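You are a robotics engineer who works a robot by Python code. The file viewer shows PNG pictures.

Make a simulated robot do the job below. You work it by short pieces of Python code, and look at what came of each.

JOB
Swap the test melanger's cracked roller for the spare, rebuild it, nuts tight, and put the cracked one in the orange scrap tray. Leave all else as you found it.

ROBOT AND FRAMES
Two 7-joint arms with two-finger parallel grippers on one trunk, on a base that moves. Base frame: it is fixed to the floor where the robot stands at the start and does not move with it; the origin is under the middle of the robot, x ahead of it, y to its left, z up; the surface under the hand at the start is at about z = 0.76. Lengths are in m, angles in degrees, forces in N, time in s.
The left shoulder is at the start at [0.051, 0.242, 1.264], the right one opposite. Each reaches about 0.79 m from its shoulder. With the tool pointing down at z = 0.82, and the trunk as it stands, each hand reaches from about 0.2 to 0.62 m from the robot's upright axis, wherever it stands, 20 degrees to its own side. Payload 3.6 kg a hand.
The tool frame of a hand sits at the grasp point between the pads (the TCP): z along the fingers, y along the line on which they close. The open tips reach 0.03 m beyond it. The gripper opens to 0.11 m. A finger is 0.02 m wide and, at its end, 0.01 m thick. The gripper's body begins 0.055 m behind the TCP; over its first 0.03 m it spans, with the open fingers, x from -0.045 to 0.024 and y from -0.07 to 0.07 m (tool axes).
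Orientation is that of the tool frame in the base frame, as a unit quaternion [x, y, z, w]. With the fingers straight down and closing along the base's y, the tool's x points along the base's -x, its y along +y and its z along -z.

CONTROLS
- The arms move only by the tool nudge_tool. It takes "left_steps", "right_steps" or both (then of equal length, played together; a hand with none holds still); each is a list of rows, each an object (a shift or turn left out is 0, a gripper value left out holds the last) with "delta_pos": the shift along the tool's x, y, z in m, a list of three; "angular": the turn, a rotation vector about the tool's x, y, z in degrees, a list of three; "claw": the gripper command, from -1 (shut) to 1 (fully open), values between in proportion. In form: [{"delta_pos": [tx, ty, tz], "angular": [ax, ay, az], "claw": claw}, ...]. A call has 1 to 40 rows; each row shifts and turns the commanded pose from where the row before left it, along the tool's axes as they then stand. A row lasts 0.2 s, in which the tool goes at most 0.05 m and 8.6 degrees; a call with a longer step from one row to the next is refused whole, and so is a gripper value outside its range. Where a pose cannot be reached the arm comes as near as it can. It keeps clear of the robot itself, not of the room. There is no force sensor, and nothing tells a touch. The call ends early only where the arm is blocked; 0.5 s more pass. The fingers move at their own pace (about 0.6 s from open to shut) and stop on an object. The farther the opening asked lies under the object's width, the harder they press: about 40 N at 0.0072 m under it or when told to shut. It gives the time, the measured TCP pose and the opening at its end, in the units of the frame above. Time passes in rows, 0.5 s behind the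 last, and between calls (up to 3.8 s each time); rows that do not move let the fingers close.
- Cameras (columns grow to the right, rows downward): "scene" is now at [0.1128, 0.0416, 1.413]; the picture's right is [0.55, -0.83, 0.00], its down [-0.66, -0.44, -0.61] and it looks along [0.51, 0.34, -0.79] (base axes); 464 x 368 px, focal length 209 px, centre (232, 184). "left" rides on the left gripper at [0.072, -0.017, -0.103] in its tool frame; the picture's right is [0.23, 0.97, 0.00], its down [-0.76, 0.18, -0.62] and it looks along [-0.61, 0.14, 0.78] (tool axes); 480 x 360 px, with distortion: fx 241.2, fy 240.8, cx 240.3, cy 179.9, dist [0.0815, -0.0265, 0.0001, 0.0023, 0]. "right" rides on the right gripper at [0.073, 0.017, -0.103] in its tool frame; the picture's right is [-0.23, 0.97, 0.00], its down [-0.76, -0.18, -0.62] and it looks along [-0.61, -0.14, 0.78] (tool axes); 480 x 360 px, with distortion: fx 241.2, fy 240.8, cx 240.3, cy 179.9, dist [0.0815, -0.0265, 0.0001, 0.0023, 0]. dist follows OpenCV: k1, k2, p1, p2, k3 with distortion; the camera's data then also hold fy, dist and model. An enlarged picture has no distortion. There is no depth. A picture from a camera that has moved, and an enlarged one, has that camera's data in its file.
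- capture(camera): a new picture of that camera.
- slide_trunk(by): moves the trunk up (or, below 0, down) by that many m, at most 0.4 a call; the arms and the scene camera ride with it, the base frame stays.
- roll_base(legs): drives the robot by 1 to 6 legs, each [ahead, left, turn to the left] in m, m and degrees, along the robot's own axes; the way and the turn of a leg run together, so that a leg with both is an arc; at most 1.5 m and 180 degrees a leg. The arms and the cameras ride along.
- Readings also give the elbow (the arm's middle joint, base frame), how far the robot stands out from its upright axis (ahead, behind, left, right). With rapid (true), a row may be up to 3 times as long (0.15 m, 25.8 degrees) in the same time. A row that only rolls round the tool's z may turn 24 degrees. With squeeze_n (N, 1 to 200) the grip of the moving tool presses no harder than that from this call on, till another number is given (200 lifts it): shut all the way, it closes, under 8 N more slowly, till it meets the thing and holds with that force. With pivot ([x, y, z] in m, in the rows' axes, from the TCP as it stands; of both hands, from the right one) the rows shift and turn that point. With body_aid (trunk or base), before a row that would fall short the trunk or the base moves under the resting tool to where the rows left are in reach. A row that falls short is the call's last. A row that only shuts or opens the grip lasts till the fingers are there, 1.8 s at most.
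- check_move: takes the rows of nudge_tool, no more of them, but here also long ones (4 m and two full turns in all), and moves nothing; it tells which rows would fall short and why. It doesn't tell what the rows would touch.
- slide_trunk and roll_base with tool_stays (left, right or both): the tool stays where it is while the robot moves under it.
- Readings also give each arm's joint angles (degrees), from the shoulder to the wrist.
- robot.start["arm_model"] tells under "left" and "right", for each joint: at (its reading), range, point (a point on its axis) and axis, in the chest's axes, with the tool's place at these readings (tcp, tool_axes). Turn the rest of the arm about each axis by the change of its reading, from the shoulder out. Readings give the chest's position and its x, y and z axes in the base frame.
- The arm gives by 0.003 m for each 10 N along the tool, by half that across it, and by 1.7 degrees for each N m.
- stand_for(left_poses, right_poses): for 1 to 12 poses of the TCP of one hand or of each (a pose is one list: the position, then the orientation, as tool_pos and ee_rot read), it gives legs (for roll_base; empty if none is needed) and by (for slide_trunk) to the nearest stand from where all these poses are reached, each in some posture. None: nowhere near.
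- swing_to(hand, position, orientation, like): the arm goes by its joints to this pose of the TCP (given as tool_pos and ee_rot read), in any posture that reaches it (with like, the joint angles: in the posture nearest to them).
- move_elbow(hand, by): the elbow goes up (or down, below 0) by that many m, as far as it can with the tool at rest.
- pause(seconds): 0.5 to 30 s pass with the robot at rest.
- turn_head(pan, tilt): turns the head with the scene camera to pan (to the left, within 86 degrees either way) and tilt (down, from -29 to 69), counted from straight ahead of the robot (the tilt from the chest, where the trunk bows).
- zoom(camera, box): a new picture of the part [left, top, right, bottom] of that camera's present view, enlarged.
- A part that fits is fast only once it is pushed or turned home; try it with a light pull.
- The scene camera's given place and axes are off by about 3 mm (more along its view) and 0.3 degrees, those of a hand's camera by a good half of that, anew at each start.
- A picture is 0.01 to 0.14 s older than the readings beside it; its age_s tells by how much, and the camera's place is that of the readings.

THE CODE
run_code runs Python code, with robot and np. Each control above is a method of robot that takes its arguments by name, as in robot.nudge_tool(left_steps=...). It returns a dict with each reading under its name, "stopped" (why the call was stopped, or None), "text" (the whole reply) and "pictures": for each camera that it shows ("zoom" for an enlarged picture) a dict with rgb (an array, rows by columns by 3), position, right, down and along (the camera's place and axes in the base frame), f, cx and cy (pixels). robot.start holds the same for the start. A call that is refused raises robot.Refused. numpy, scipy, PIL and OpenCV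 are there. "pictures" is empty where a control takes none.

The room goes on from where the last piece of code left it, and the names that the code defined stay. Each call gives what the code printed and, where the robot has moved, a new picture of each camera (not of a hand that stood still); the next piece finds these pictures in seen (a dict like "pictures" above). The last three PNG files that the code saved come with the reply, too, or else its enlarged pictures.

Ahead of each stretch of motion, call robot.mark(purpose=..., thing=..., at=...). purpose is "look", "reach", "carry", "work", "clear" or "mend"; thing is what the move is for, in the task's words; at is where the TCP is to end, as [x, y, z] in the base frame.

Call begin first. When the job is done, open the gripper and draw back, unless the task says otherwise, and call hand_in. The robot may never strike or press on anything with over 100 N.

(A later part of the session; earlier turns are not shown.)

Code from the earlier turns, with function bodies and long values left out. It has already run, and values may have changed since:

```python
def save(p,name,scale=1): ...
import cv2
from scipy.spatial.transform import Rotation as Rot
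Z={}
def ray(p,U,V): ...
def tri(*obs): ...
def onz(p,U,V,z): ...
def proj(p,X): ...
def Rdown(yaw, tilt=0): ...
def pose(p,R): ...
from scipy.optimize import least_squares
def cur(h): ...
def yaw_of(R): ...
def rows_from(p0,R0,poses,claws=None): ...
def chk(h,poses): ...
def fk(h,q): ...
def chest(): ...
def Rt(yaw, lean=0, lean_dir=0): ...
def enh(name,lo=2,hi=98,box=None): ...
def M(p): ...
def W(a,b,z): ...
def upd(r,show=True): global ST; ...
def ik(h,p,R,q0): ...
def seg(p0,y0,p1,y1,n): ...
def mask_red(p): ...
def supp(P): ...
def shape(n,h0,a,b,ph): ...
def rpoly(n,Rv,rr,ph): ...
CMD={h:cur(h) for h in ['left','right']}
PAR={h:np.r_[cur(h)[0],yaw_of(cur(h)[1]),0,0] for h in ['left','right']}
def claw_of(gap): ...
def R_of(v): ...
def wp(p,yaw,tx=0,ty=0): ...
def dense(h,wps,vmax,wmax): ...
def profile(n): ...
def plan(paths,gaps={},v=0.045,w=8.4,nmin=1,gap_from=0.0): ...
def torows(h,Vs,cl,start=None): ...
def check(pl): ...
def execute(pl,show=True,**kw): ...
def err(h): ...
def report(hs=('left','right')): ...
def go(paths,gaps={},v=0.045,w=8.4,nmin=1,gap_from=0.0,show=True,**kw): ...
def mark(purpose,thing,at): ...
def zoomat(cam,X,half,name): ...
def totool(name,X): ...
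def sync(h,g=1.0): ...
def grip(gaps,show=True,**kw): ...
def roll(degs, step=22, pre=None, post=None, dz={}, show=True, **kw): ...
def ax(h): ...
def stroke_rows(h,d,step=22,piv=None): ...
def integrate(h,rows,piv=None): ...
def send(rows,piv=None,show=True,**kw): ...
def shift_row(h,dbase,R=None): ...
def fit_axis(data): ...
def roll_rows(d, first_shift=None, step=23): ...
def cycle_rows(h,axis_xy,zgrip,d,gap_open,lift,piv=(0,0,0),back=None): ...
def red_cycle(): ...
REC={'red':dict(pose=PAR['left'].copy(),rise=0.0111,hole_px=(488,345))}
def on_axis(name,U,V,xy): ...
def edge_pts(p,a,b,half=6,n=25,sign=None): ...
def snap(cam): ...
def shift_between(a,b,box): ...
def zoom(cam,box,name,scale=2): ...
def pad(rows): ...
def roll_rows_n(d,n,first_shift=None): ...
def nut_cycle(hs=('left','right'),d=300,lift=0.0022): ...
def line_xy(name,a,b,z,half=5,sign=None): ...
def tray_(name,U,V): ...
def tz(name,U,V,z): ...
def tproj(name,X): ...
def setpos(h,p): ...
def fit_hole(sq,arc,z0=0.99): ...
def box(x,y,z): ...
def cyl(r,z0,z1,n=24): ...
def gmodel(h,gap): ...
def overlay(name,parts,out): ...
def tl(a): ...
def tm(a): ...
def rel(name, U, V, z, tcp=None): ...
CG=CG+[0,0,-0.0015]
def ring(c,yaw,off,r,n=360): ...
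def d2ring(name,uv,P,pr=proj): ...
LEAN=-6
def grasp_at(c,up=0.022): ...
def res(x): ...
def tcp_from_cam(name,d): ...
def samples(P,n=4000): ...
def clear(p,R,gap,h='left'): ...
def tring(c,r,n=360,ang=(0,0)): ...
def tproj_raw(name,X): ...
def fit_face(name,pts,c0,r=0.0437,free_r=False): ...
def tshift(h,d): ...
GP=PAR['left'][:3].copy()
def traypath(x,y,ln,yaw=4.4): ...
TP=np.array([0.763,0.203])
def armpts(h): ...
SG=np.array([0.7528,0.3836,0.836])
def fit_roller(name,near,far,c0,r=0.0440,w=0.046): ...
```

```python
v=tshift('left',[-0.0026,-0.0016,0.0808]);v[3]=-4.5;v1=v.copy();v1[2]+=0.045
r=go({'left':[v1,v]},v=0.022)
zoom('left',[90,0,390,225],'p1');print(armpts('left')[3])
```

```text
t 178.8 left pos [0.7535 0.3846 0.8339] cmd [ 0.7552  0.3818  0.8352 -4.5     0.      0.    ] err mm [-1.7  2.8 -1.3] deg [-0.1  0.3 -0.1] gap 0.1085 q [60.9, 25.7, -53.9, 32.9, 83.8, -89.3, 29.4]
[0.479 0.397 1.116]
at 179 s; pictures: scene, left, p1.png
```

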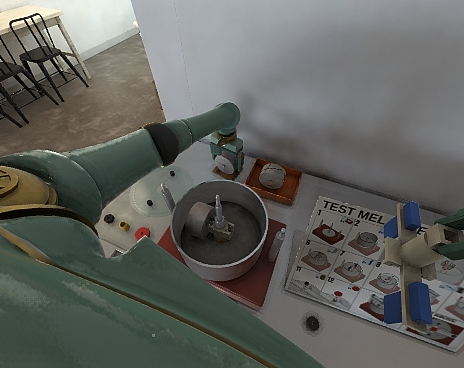

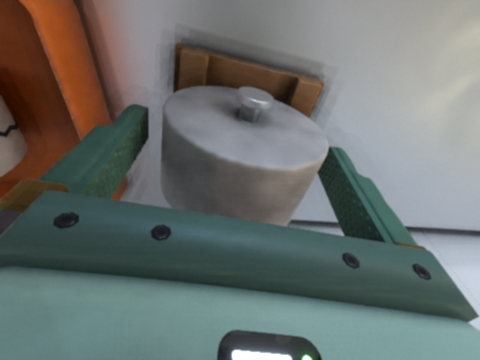

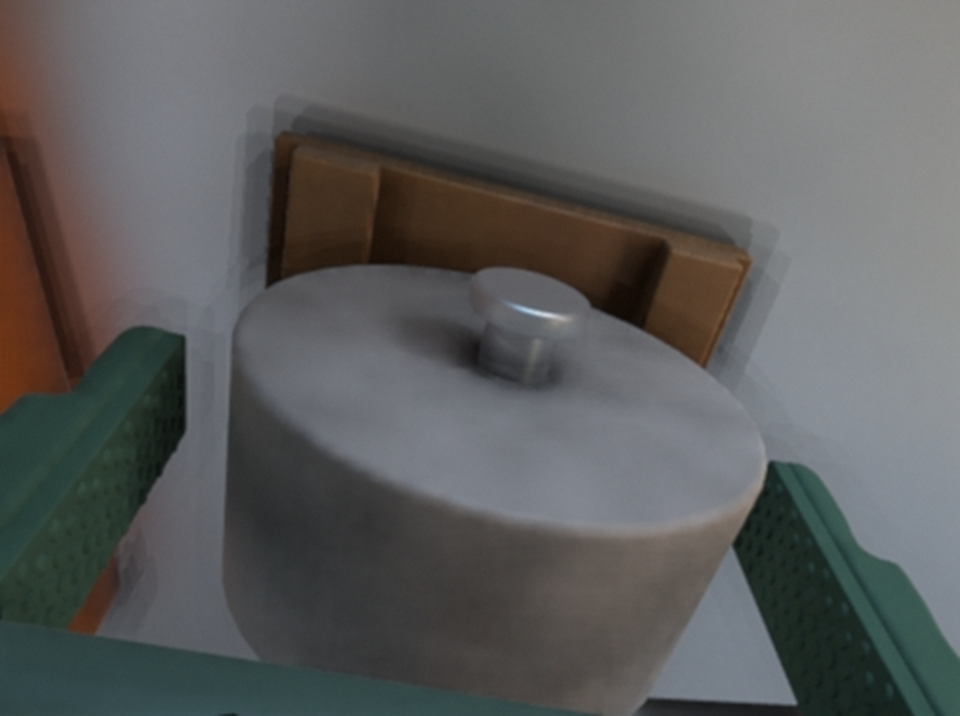

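```python
r=send({'left':[{'delta_pos':[0.0004,0.0005,0],'claw':claw_of(0.098)},{'claw':-1.0}]})
zoom('left',[90,0,390,225],'p2')
mark('carry','spare roller',GP)
p=PAR['left'][:3]
r=go({'left':[wp(p+[0,0,0.03],-4.5),wp(p+[-0.005,-0.005,0.11],-6),wp([0.67,0.27,1.05],-38,*tm(-2)),wp([0.555,0.192,1.075],-74,*tm(-4.5)),wp([GP[0]+0.001,GP[1]-0.001,1.052],-85.6,*tm(LEAN))]},v=0.04)
zoom('left',[120,0,360,180],'p3');zoomat('scene',W(0,-0.04,0.98),75,'sp3')
```

```text
t 180.0 left pos [0.7526 0.3852 0.8357] cmd [ 0.7549  0.3823  0.8352 -4.5     0.      0.    ] err mm [-2.3  2.9  0.5] deg [-0.2  0.1 -0.3] gap 0.0898 q [60.8, 25.9, -53.7, 33.3, 83.9, -89.4, 29.5]
t 183.6 left pos [0.4622 0.189  1.0551] cmd [  0.4636   0.1873   1.052  -85.6      0.4603  -5.9823] err mm [-1.4  1.7  3.1] deg [ 0.  -0.1  0.1] gap 0.0898 q [71.8, 40.6, -71.7, 141.3, 126.1, -136.1, 66.5]
at 184 s; pictures: scene, left, p2.png, p3.png, sp3.png
```

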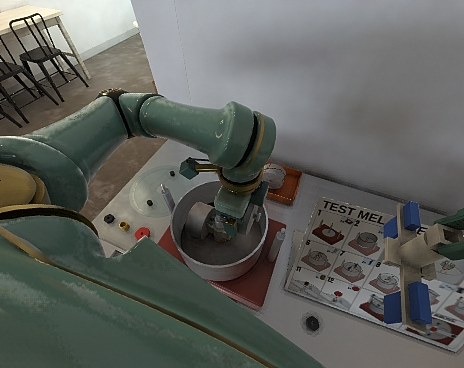

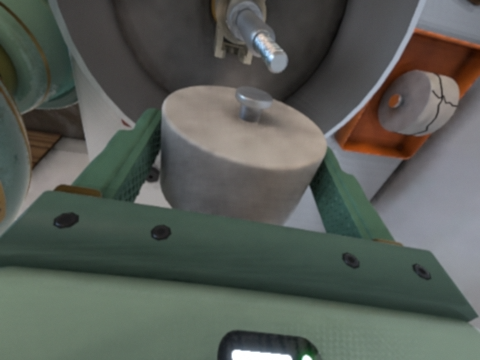

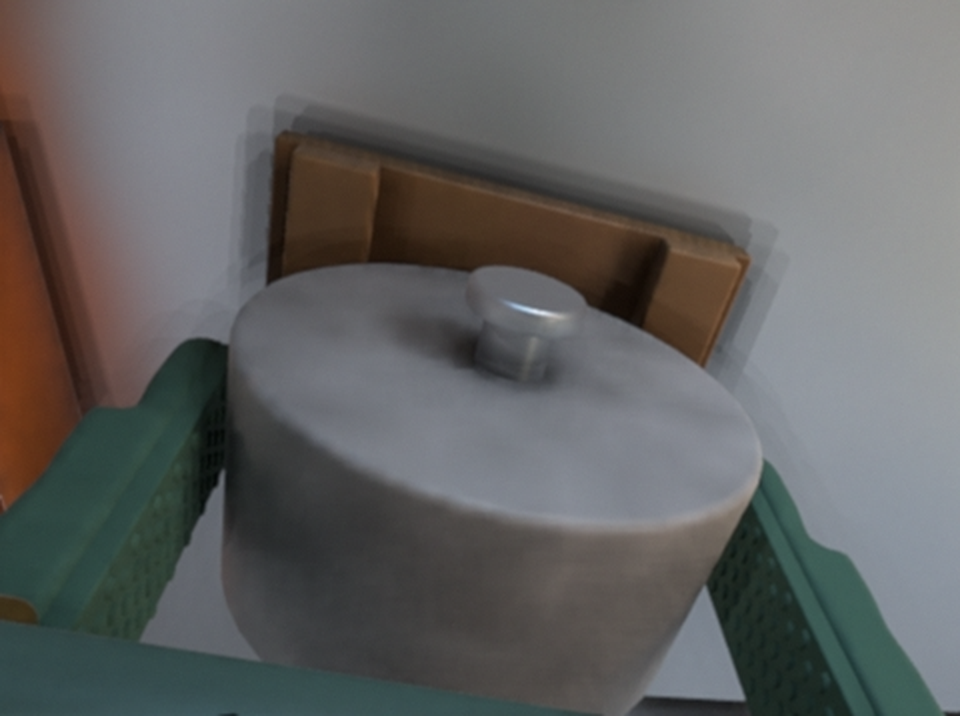

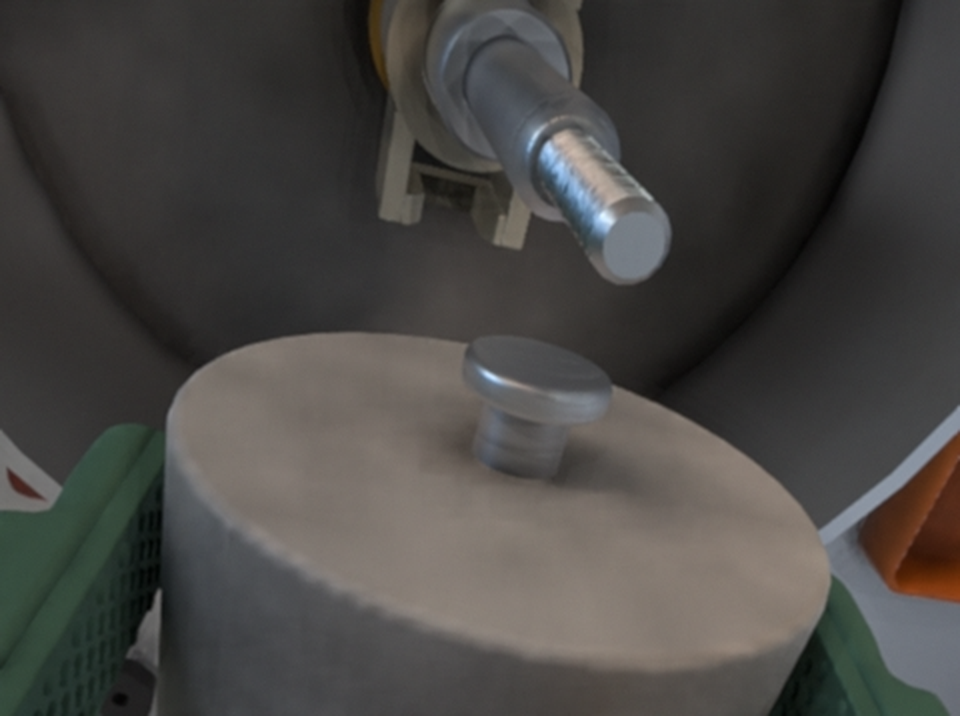

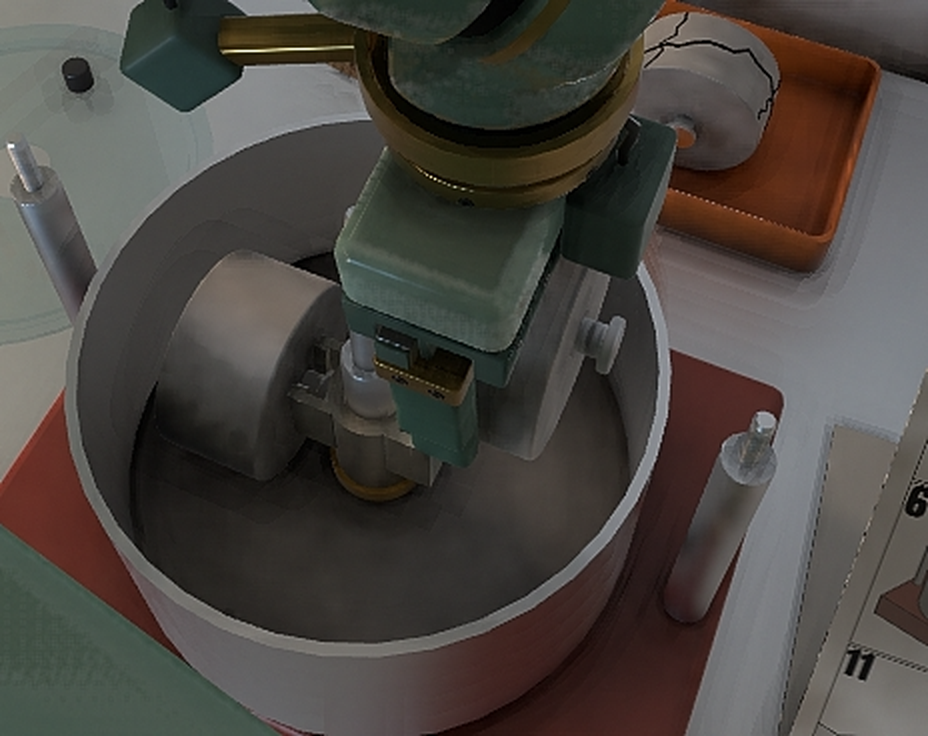

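```python
zoom('left',[90,0,390,225],'p3w')
Fs=fit_roller('p2',[(230,340),(250,298),(300,271),(380,262),(460,268),(600,311),(690,362),(745,416),(762,470),(730,510),(620,529),(500,514),(400,484),(300,432)],[(222,590),(250,652),(680,650),(640,704)],[0.021,0,0.019])
R=cur('left')[1];tp=cur('left')[0]
print('stud',M(rel('p3',636,247,1.0585)),'lips',M(rel('p3',379,218,0.923)),M(rel('p3',521,249,0.923)))
print('face centre',M(tp+R.apply(Fs[:3])),'face bottom',M(tp+R.apply(Fs[:3]+[0,0,0.045])))
# same quantities in the reference picture with the cracked roller
tp4,R4=Z['g4z']['tool'];print('ref lips',M(rel('g4z',224,381,0.923)),'ref face',M(tp4+R4.apply([0.0205,0.0004,0.0195])))
```

```text
p2 [ 0.0214  0.0001  0.02   -0.4861 -0.3527] 2.6
stud [0.0007 0.0004 1.0585] lips [-0.015  -0.0326  0.923 ] [ 0.0169 -0.0323  0.923 ]
face centre [ 0.0008 -0.0328  1.0352] face bottom [ 0.0055 -0.0328  0.9904]
ref lips [-0.0156 -0.0324  0.923 ] ref face [ 0.0007 -0.0331  0.9432]
at 184 s; pictures: p3w.png
```

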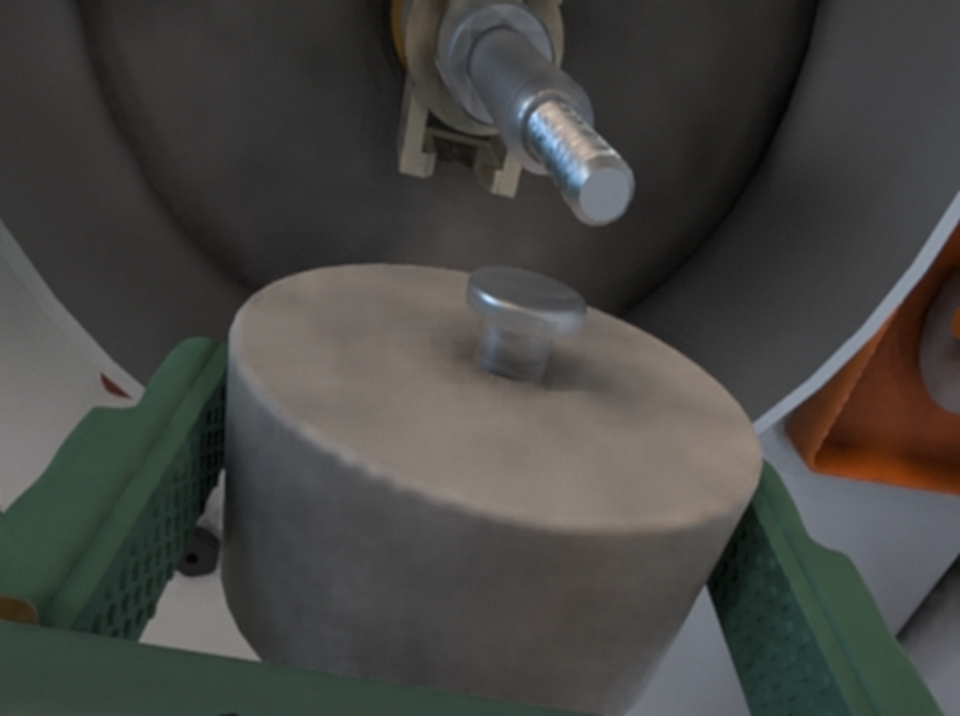

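```python
XY=PAR['left'][:2]+(W(0,-0.002,0)-W(0,0,0))[:2]
r=go({'left':[wp([*XY,1.02],-85.6,*tm(LEAN)),wp([*XY,0.9615],-85.6,*tm(LEAN))]},v=0.016)
zoom('left',[90,0,390,225],'p4');zoom('left',[190,50,310,140],'p4z')
```

```text
t 185.3 left pos [0.4618 0.1892 0.9618] cmd [  0.4638   0.1853   0.9615 -85.6      0.4603  -5.9823] err mm [-2.   3.9  0.3] deg [ 0.  -0.1  0.1] gap 0.0898 q [49.6, 40.1, -69.9, 136.1, 101.3, -133.9, 53.9]
at 185 s; pictures: scene, left, p4.png, p4z.png
```

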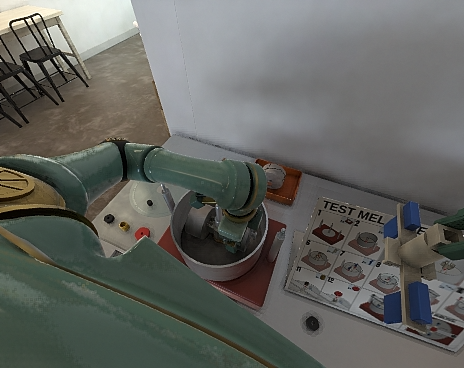

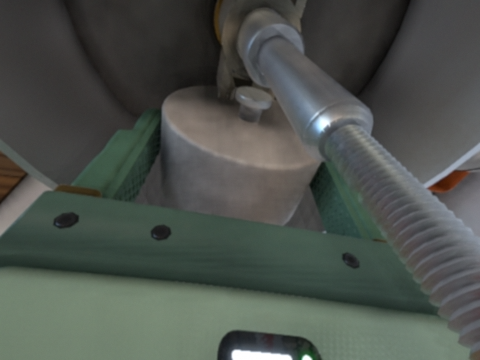

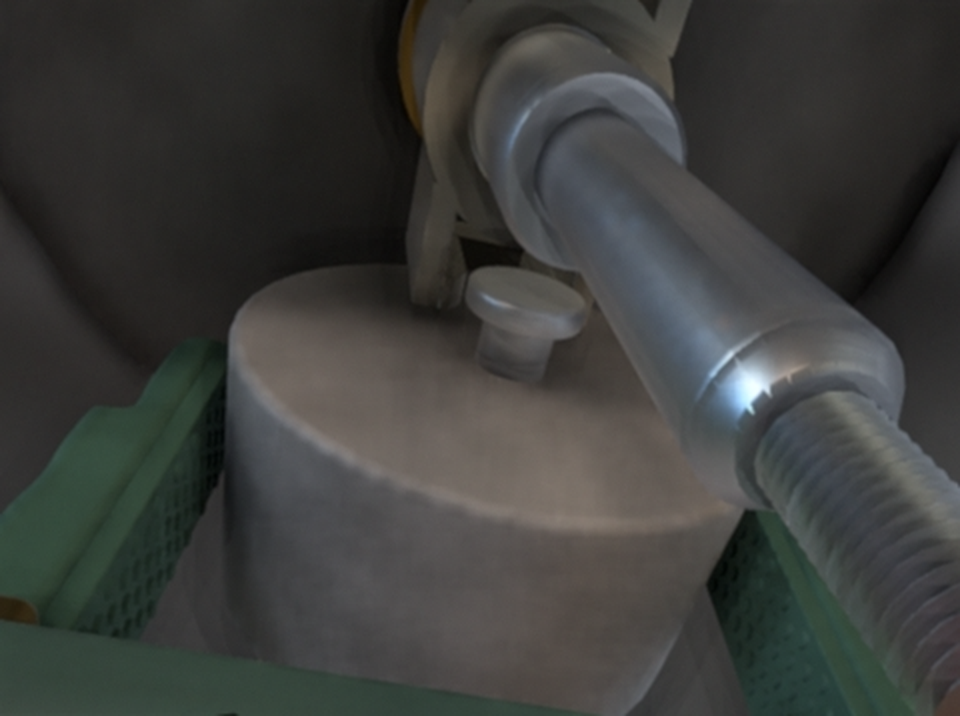

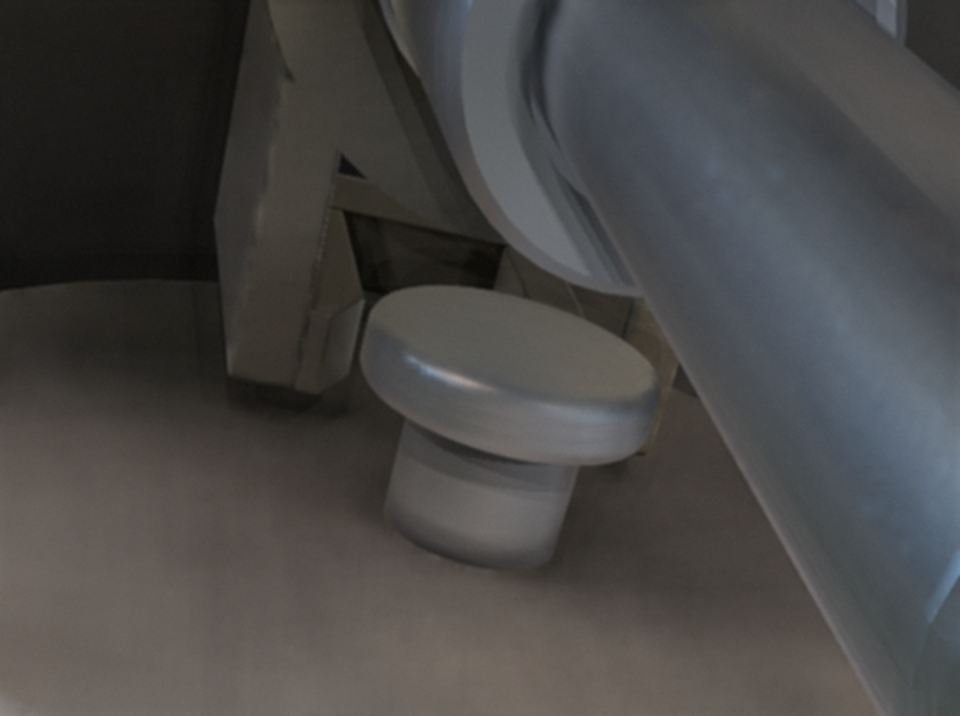

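```python
XY=PAR['left'][:2]+(W(0.0003,-0.0004,0)-W(0,0,0))[:2]
r=go({'left':[wp([*XY,0.9285],-85.6,*tm(LEAN))]},v=0.006)
zoom('left',[90,0,390,225],'p5');zoom('left',[200,70,320,160],'p5z')
```

```text
t 186.9 left pos [0.4616 0.1884 0.9296] cmd [  0.4641   0.1849   0.9285 -85.6      0.4603  -5.9823] err mm [-2.5  3.5  1.1] deg [ 0.1 -0.2  0.1] gap 0.0898 q [43.7, 39.4, -69.5, 132.7, 92.3, -130.2, 47.6]
at 187 s; pictures: scene, left, p5.png, p5z.png
```

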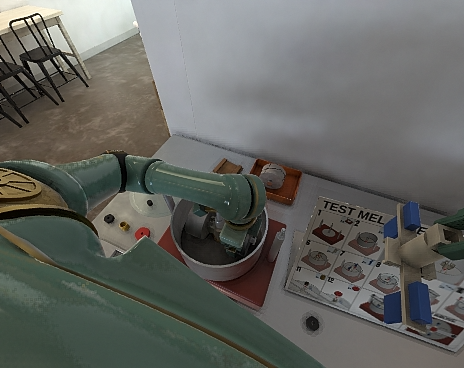

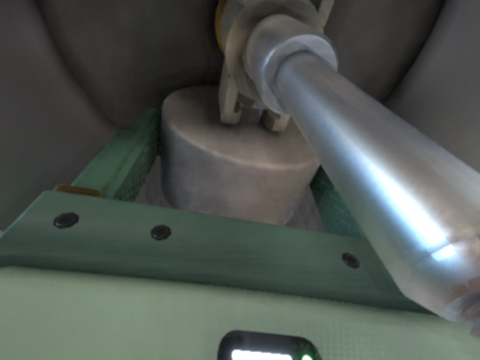

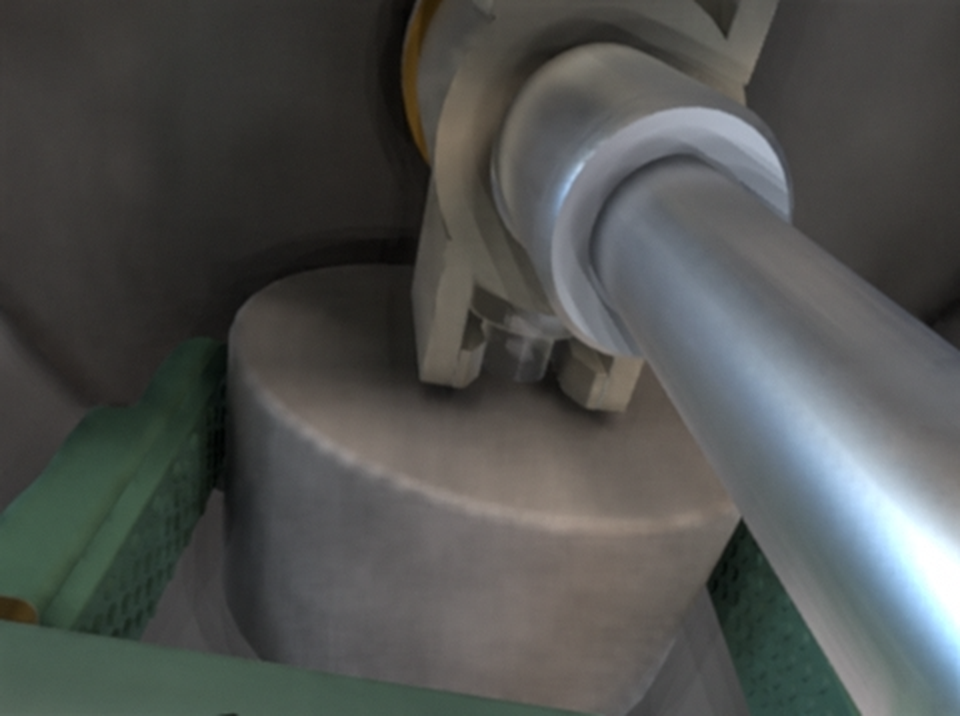

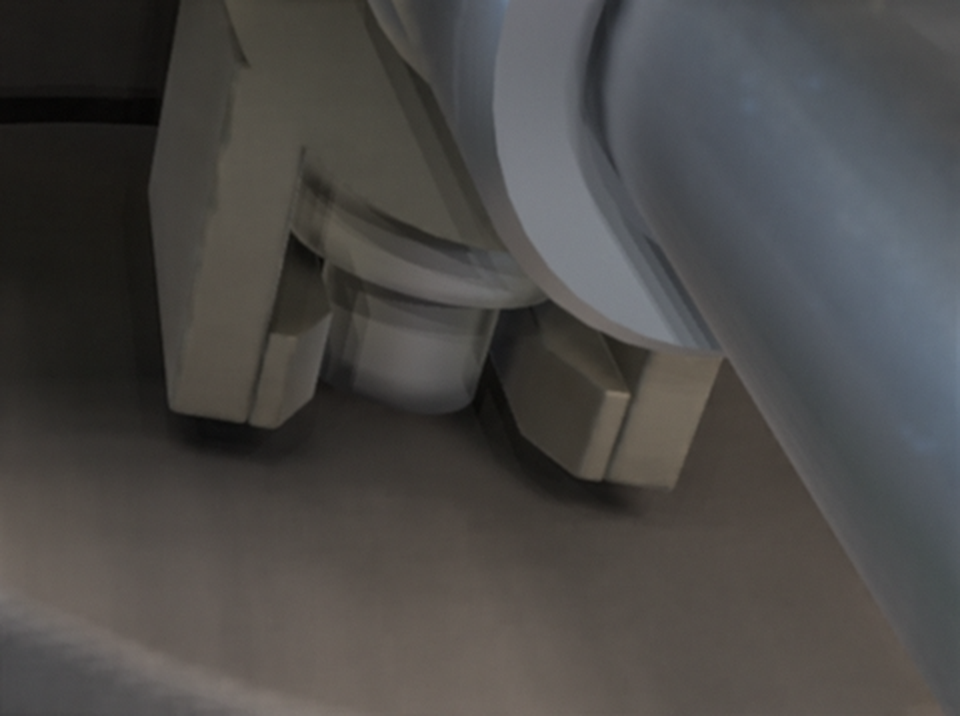

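```python
XY=PAR['left'][:2]+(W(0,0.0012,0)-W(0,0,0))[:2]
r=go({'left':[wp([*XY,0.9275],-85.6,*tm(LEAN))]},v=0.006)
zoom('left',[200,70,320,160],'p6z')
```

```text
t 187.2 left pos [0.4617 0.1886 0.9296] cmd [  0.464    0.1861   0.9275 -85.6      0.4603  -5.9823] err mm [-2.3  2.5  2.1] deg [ 0.  -0.1  0.1] gap 0.0898 q [43.7, 39.5, -69.3, 132.7, 92.2, -130.0, 47.3]
at 187 s; pictures: scene, p6z.png
```

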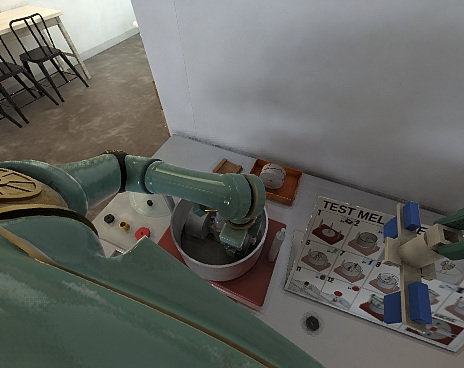

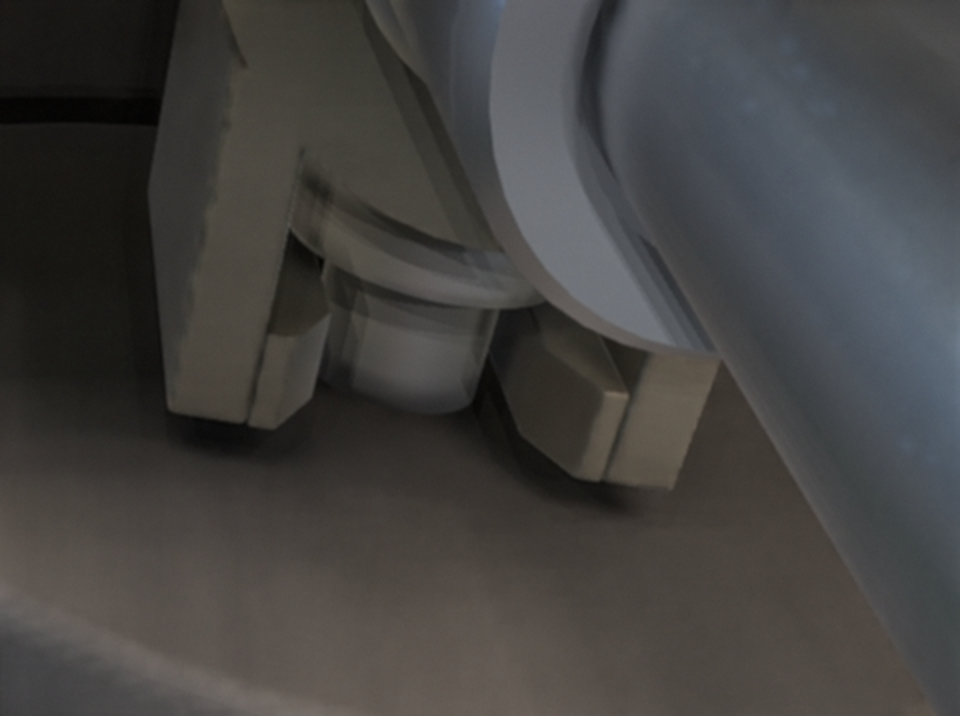

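```python
r=go({'left':[wp([*XY,0.9302],-85.6,*tm(LEAN))]},v=0.006)
zoom('left',[200,70,320,160],'p7z')
mark('clear','spare roller',[*XY,1.11])
grip({'left':0.102})
zoom('left',[200,70,320,160],'p8z');zoom('left',[90,0,390,225],'p8')
```

```text
t 187.7 left pos [0.4622 0.1876 0.9303] cmd [  0.464    0.1861   0.9302 -85.6      0.4603  -5.9823] err mm [-1.8  1.5  0.1] deg [ 0.  -0.1  0.1] gap 0.0898 q [43.6, 39.6, -69.3, 132.8, 92.2, -129.9, 47.2]
t 188.3 left pos [0.4629 0.1885 0.9298] cmd [  0.464    0.1861   0.9302 -85.6      0.4603  -5.9823] err mm [-1.1  2.4 -0.4] deg [ 0.  -0.1  0.1] gap 0.1017 q [43.6, 39.6, -69.2, 132.6, 92.1, -129.8, 47.0]
at 188 s; pictures: scene, left, p7z.png, p8z.png, p8.png
```

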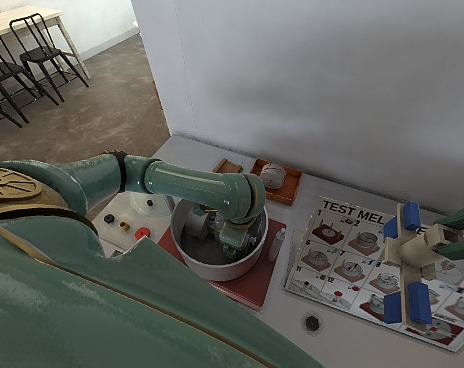

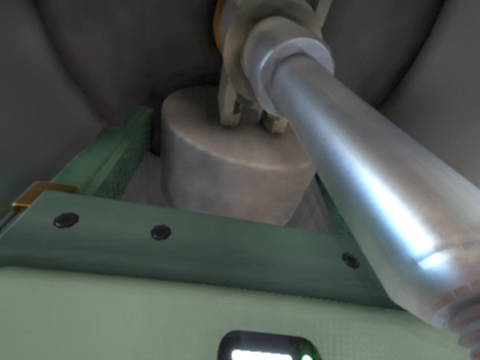

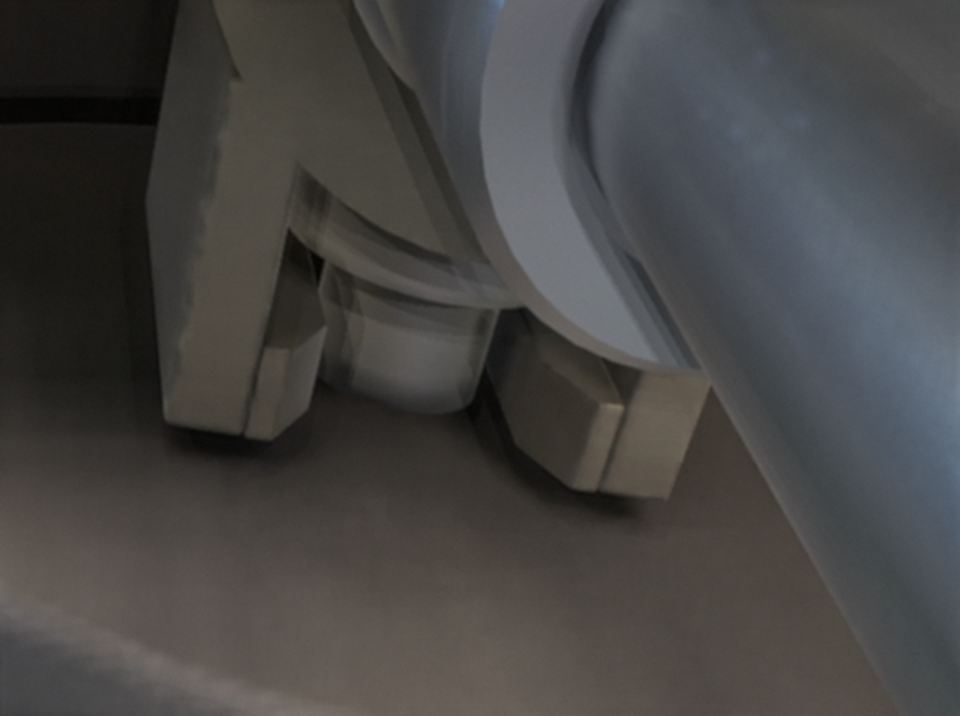

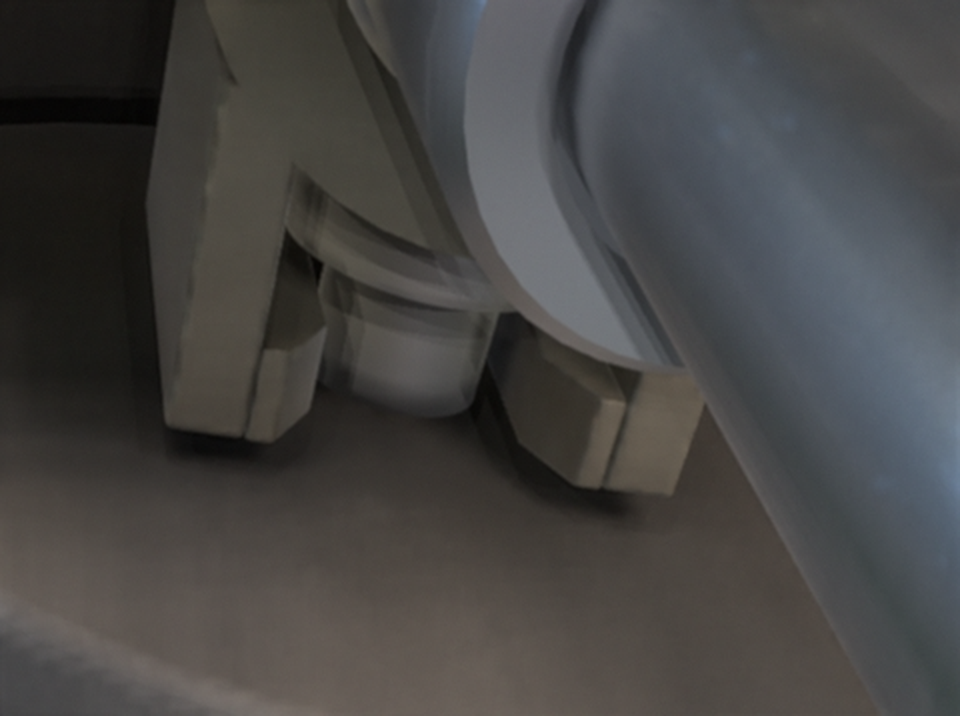

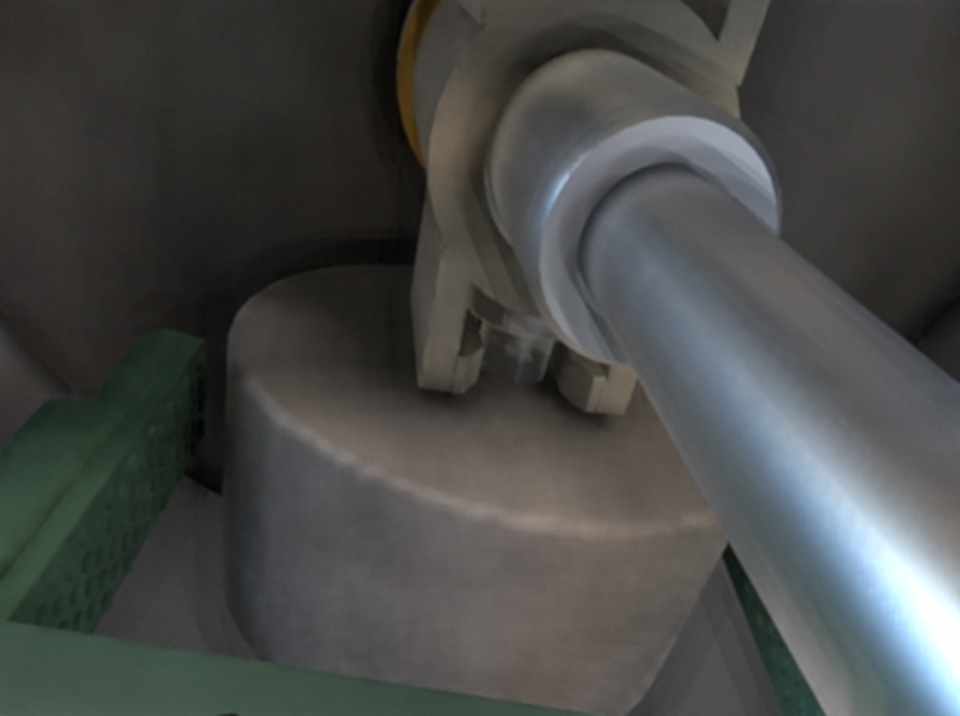

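```python
r=go({'left':[wp([*XY,1.06],-85.6,*tm(LEAN))]},v=0.028)
zoom('left',[120,0,360,180],'q0');zoom('left',[190,0,290,75],'q1');zoomat('scene',W(0,0.0,0.91),45,'sq0')
```

```text
t 190.0 left pos [0.4626 0.1883 1.0606] cmd [  0.464    0.1861   1.06   -85.6      0.4603  -5.9823] err mm [-1.4  2.2  0.6] deg [ 0.  -0.1  0.2] gap 0.1017 q [73.5, 40.5, -71.7, 141.0, 127.6, -135.8, 66.7]
at 190 s; pictures: scene, left, q0.png, q1.png, sq0.png
```

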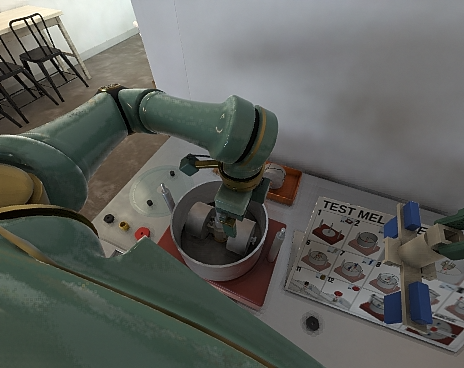

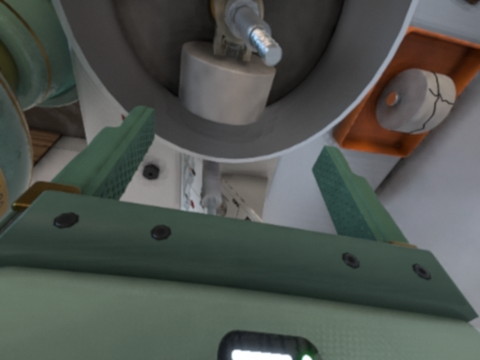

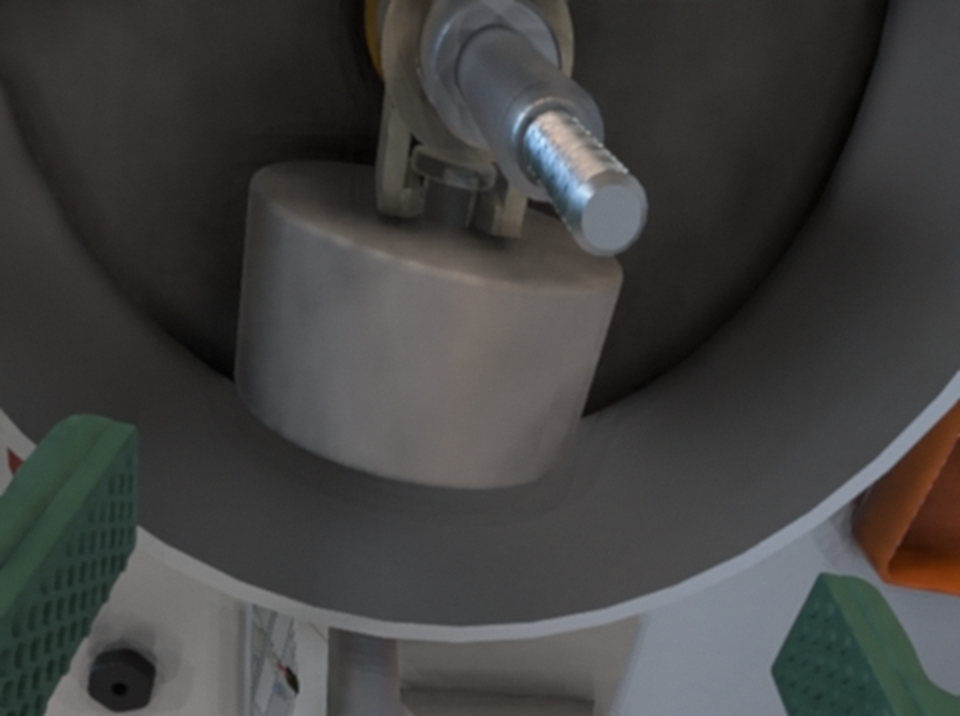

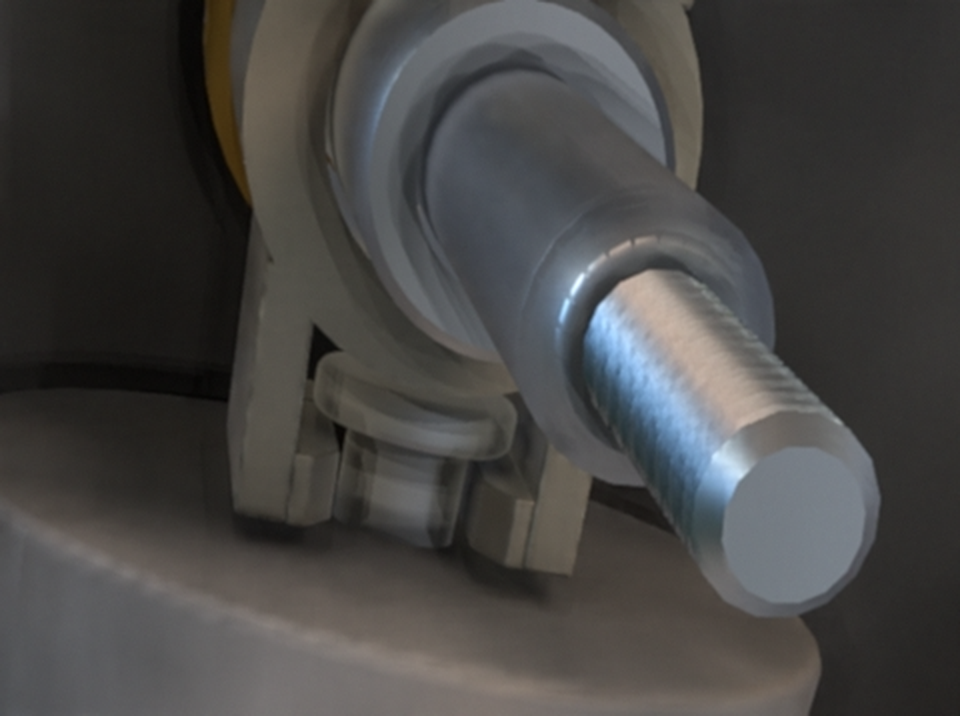

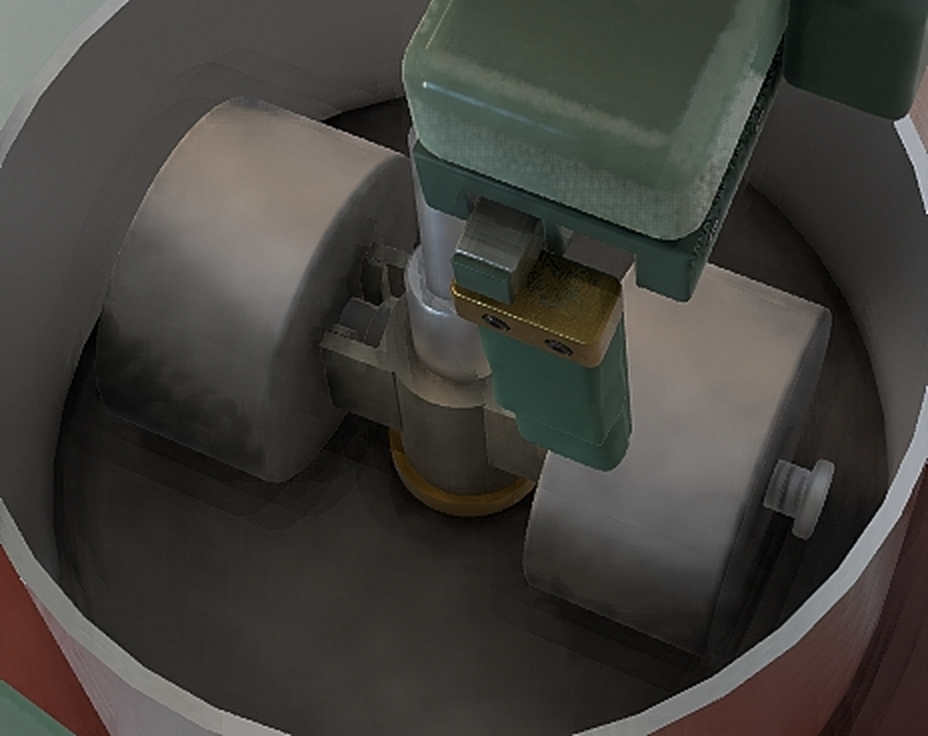

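```python
for k,a,b,st in [('q1',(234,513),(572,575),(794,524)),('g1',(287,460),(604,527),None),('p3',(379,218),(521,249),(636,247)),('p8z',(165,428),(673,494),None),('g3z',(168,441),(668,524),None)]:
    A=M(rel(k,*a,0.923));B=M(rel(k,*b,0.923));print(k,A,B,'ang',np.degrees(np.arctan2(B[1]-A[1],B[0]-A[0])).round(1),M(rel(k,*st,1.0585)) if st else '')
sync('left',0.7)
LT=REC['lid']['table_actual']
mark('reach','lid',LT)
r=go({'left':[wp([0.475,0.186,1.115],-85.6,*tm(-4)),wp([0.55,0.30,1.125],-78,*tm(-1)),wp([0.615,0.52,1.04],-58),wp([LT[0],LT[1],0.87],-54)]},gaps={'left':0.045},gap_from=0.2)
zoomat('scene',W(0,-0.045,0.91),30,'h2');zoomat('scene',W(0,-0.01,0.915),15,'h3')
zoom('left',[170,40,310,145],'e0')
```

```text
q1 [-0.0148 -0.0336  0.923 ] [ 0.0172 -0.0322  0.923 ] ang 2.5 [-0.0006  0.0008  1.0585]
g1 [-0.0159 -0.0321  0.923 ] [ 0.0161 -0.0315  0.923 ] ang 1.1 
p3 [-0.015  -0.0326  0.923 ] [ 0.0169 -0.0323  0.923 ] ang 0.5 [0.0007 0.0004 1.0585]
p8z [-0.0144 -0.0333  0.923 ] [ 0.0179 -0.032   0.923 ] ang 2.3 
g3z [-0.0164 -0.0325  0.923 ] [ 0.0156 -0.0325  0.923 ] ang 0.0 
t 193.7 left pos [0.6239 0.5682 0.8706] cmd [  0.6263   0.5677   0.87   -54.       0.       0.    ] err mm [-2.4  0.5  0.6] deg [-0.1 -0.1 -0.3] gap 0.0444 q [40.8, 64.9, -50.3, 70.6, 99.4, -86.7, -22.5]
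at 194 s; pictures: scene, left, h2.png, h3.png, e0.png
```

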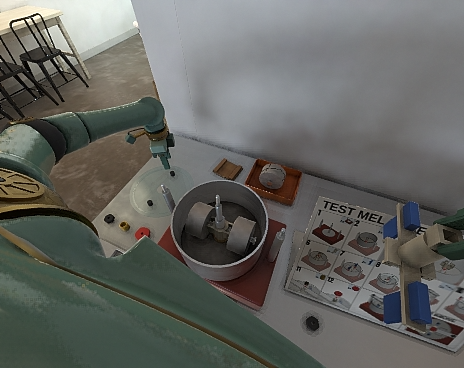

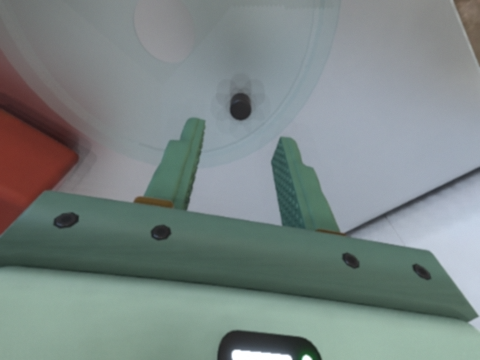

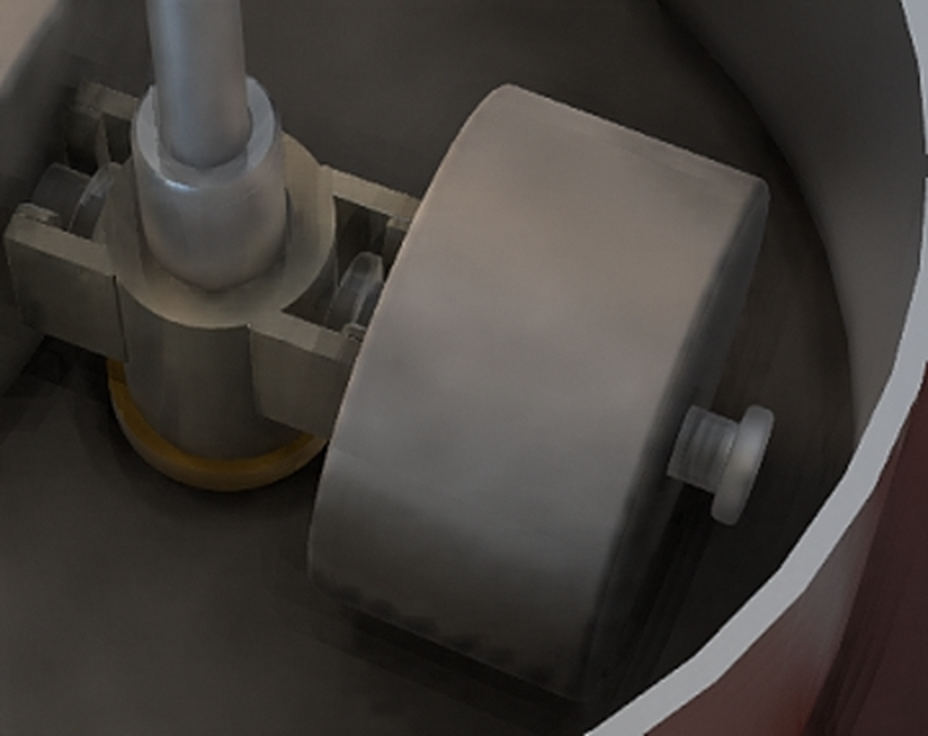

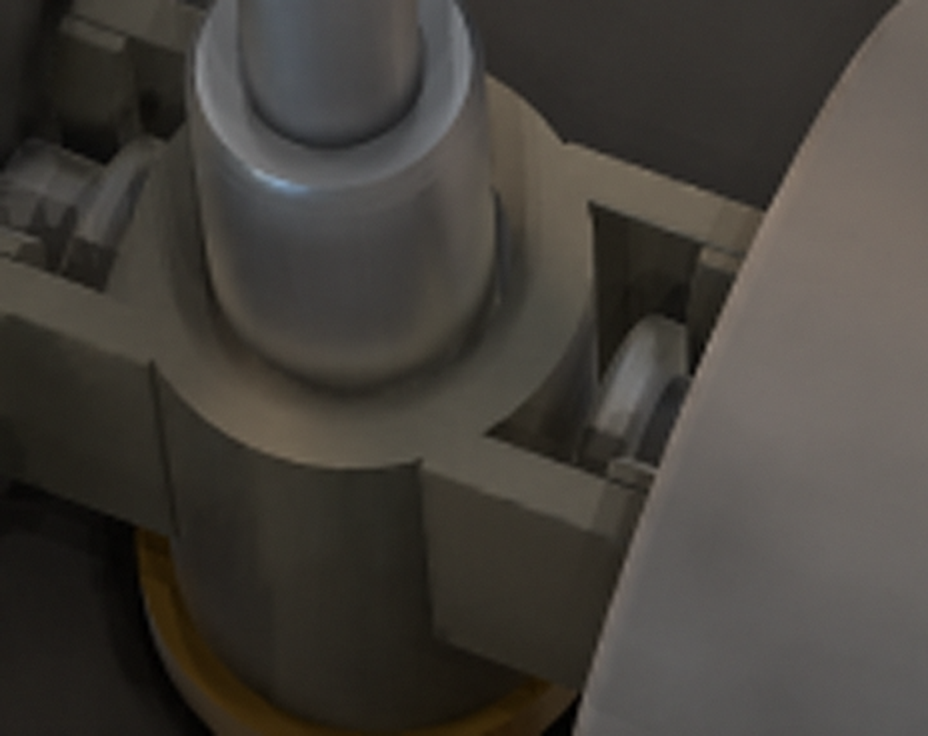

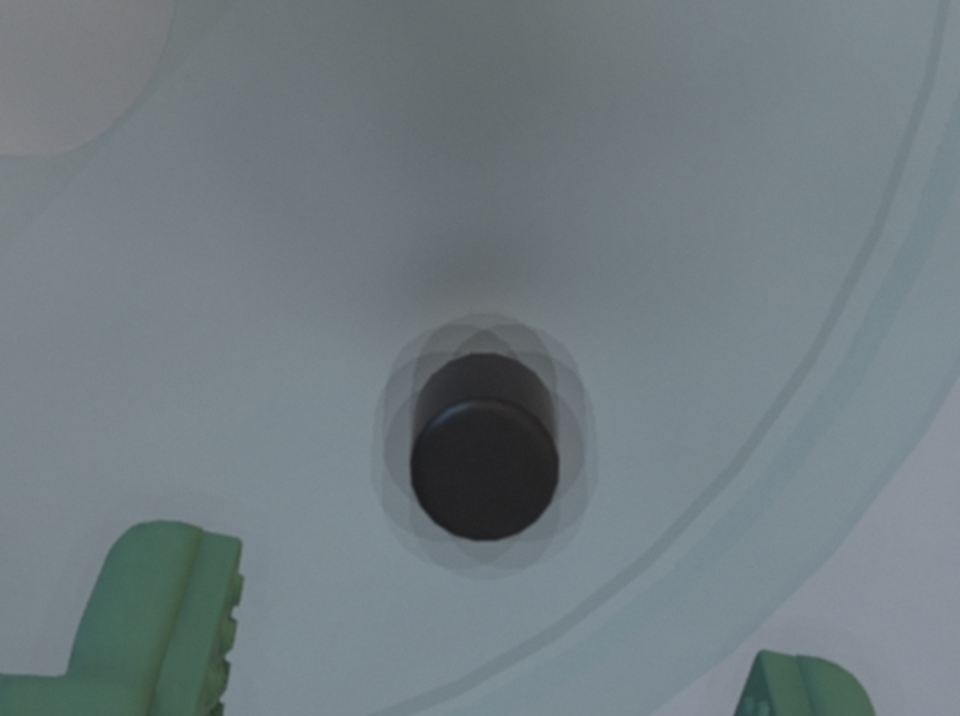

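```python
mark('carry','roller carrier with scrapers',CG)
A=REC['car']['above']
r=go({'right':[A]},v=0.035)
zoom('right',[110,10,390,220],'c6w');zoomat('scene',W(0,0,1.05),70,'sc7')
def match(a,b,box):
    # shift (px at scale 2) of the patch box of picture a found in picture b
    A_=Z[a]['rgb'].astype(np.float32).mean(2);B_=Z[b]['rgb'].astype(np.float32).mean(2);x0,y0,x1,y1=[int(v/2) for v in box]
    m=25;X0=max(x0-m,0);Y0=max(y0-m,0)
    res=cv2.matchTemplate(B_[Y0:y1+m,X0:x1+m],A_[y0:y1,x0:x1],cv2.TM_CCOEFF_NORMED);_,mx,_,(i,j)=cv2.minMaxLoc(res)
    def sub(v,k): 
        return k+0.5*(v[k-1]-v[k+1])/(v[k-1]-2*v[k]+v[k+1]) if 0<k<len(v)-1 else k
    return (np.array([sub(res[j],i)+X0-x0,sub(res[:,i],j)+Y0-y0])*2).round(1),round(mx,2)
for nm,b in [('bar hole',(150,90,220,175)),('base corner',(180,15,260,90)),('base corner2',(690,520,800,600)),('tray',(900,150,950,220)),('carrier',(340,230,560,360)),('scraper',(820,240,920,370))]: print(nm,match('c5w','c6w',b))
for nm,b in [('post',(70,255,150,350)),('shaft',(440,400,520,520)),('tab',(490,255,590,330)),('arm end',(228,500,340,620))]: print(nm,match('sc6','sc7',b))
```

```text
t 196.5 right pos [0.4603 0.2356 1.184 ] cmd [  0.4595   0.2352   1.181  -85.6     17.9469   1.3809] err mm [0.8 0.4 3. ] deg [ 0.2  0.1 -0.2] gap 0.0276 q [110.3, -11.0, -85.4, 89.8, -100.8, 87.4, -24.0]
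bar hole (array([-3.5, -1.7], dtype=float32), 0.99)
base corner (array([-3.8, -2.3], dtype=float32), 1.0)
base corner2 (array([-3.8, -2.1], dtype=float32), 0.99)
tray (array([-3.8, -1.9], dtype=float32), 0.99)
carrier (array([-0.2,  0.3], dtype=float32), 0.98)
scraper (array([-0.9,  0.1], dtype=float32), 0.98)
post (array([ 0.5, -0.5], dtype=float32), 0.9)
shaft (array([ 0.2, -0.5], dtype=float32), 0.95)
tab (array([ 5.7, -0.3], dtype=float32), 0.87)
arm end (array([ 8.4, -2.9], dtype=float32), 0.92)
at 196 s; pictures: scene, right, c6w.png, sc7.png
```

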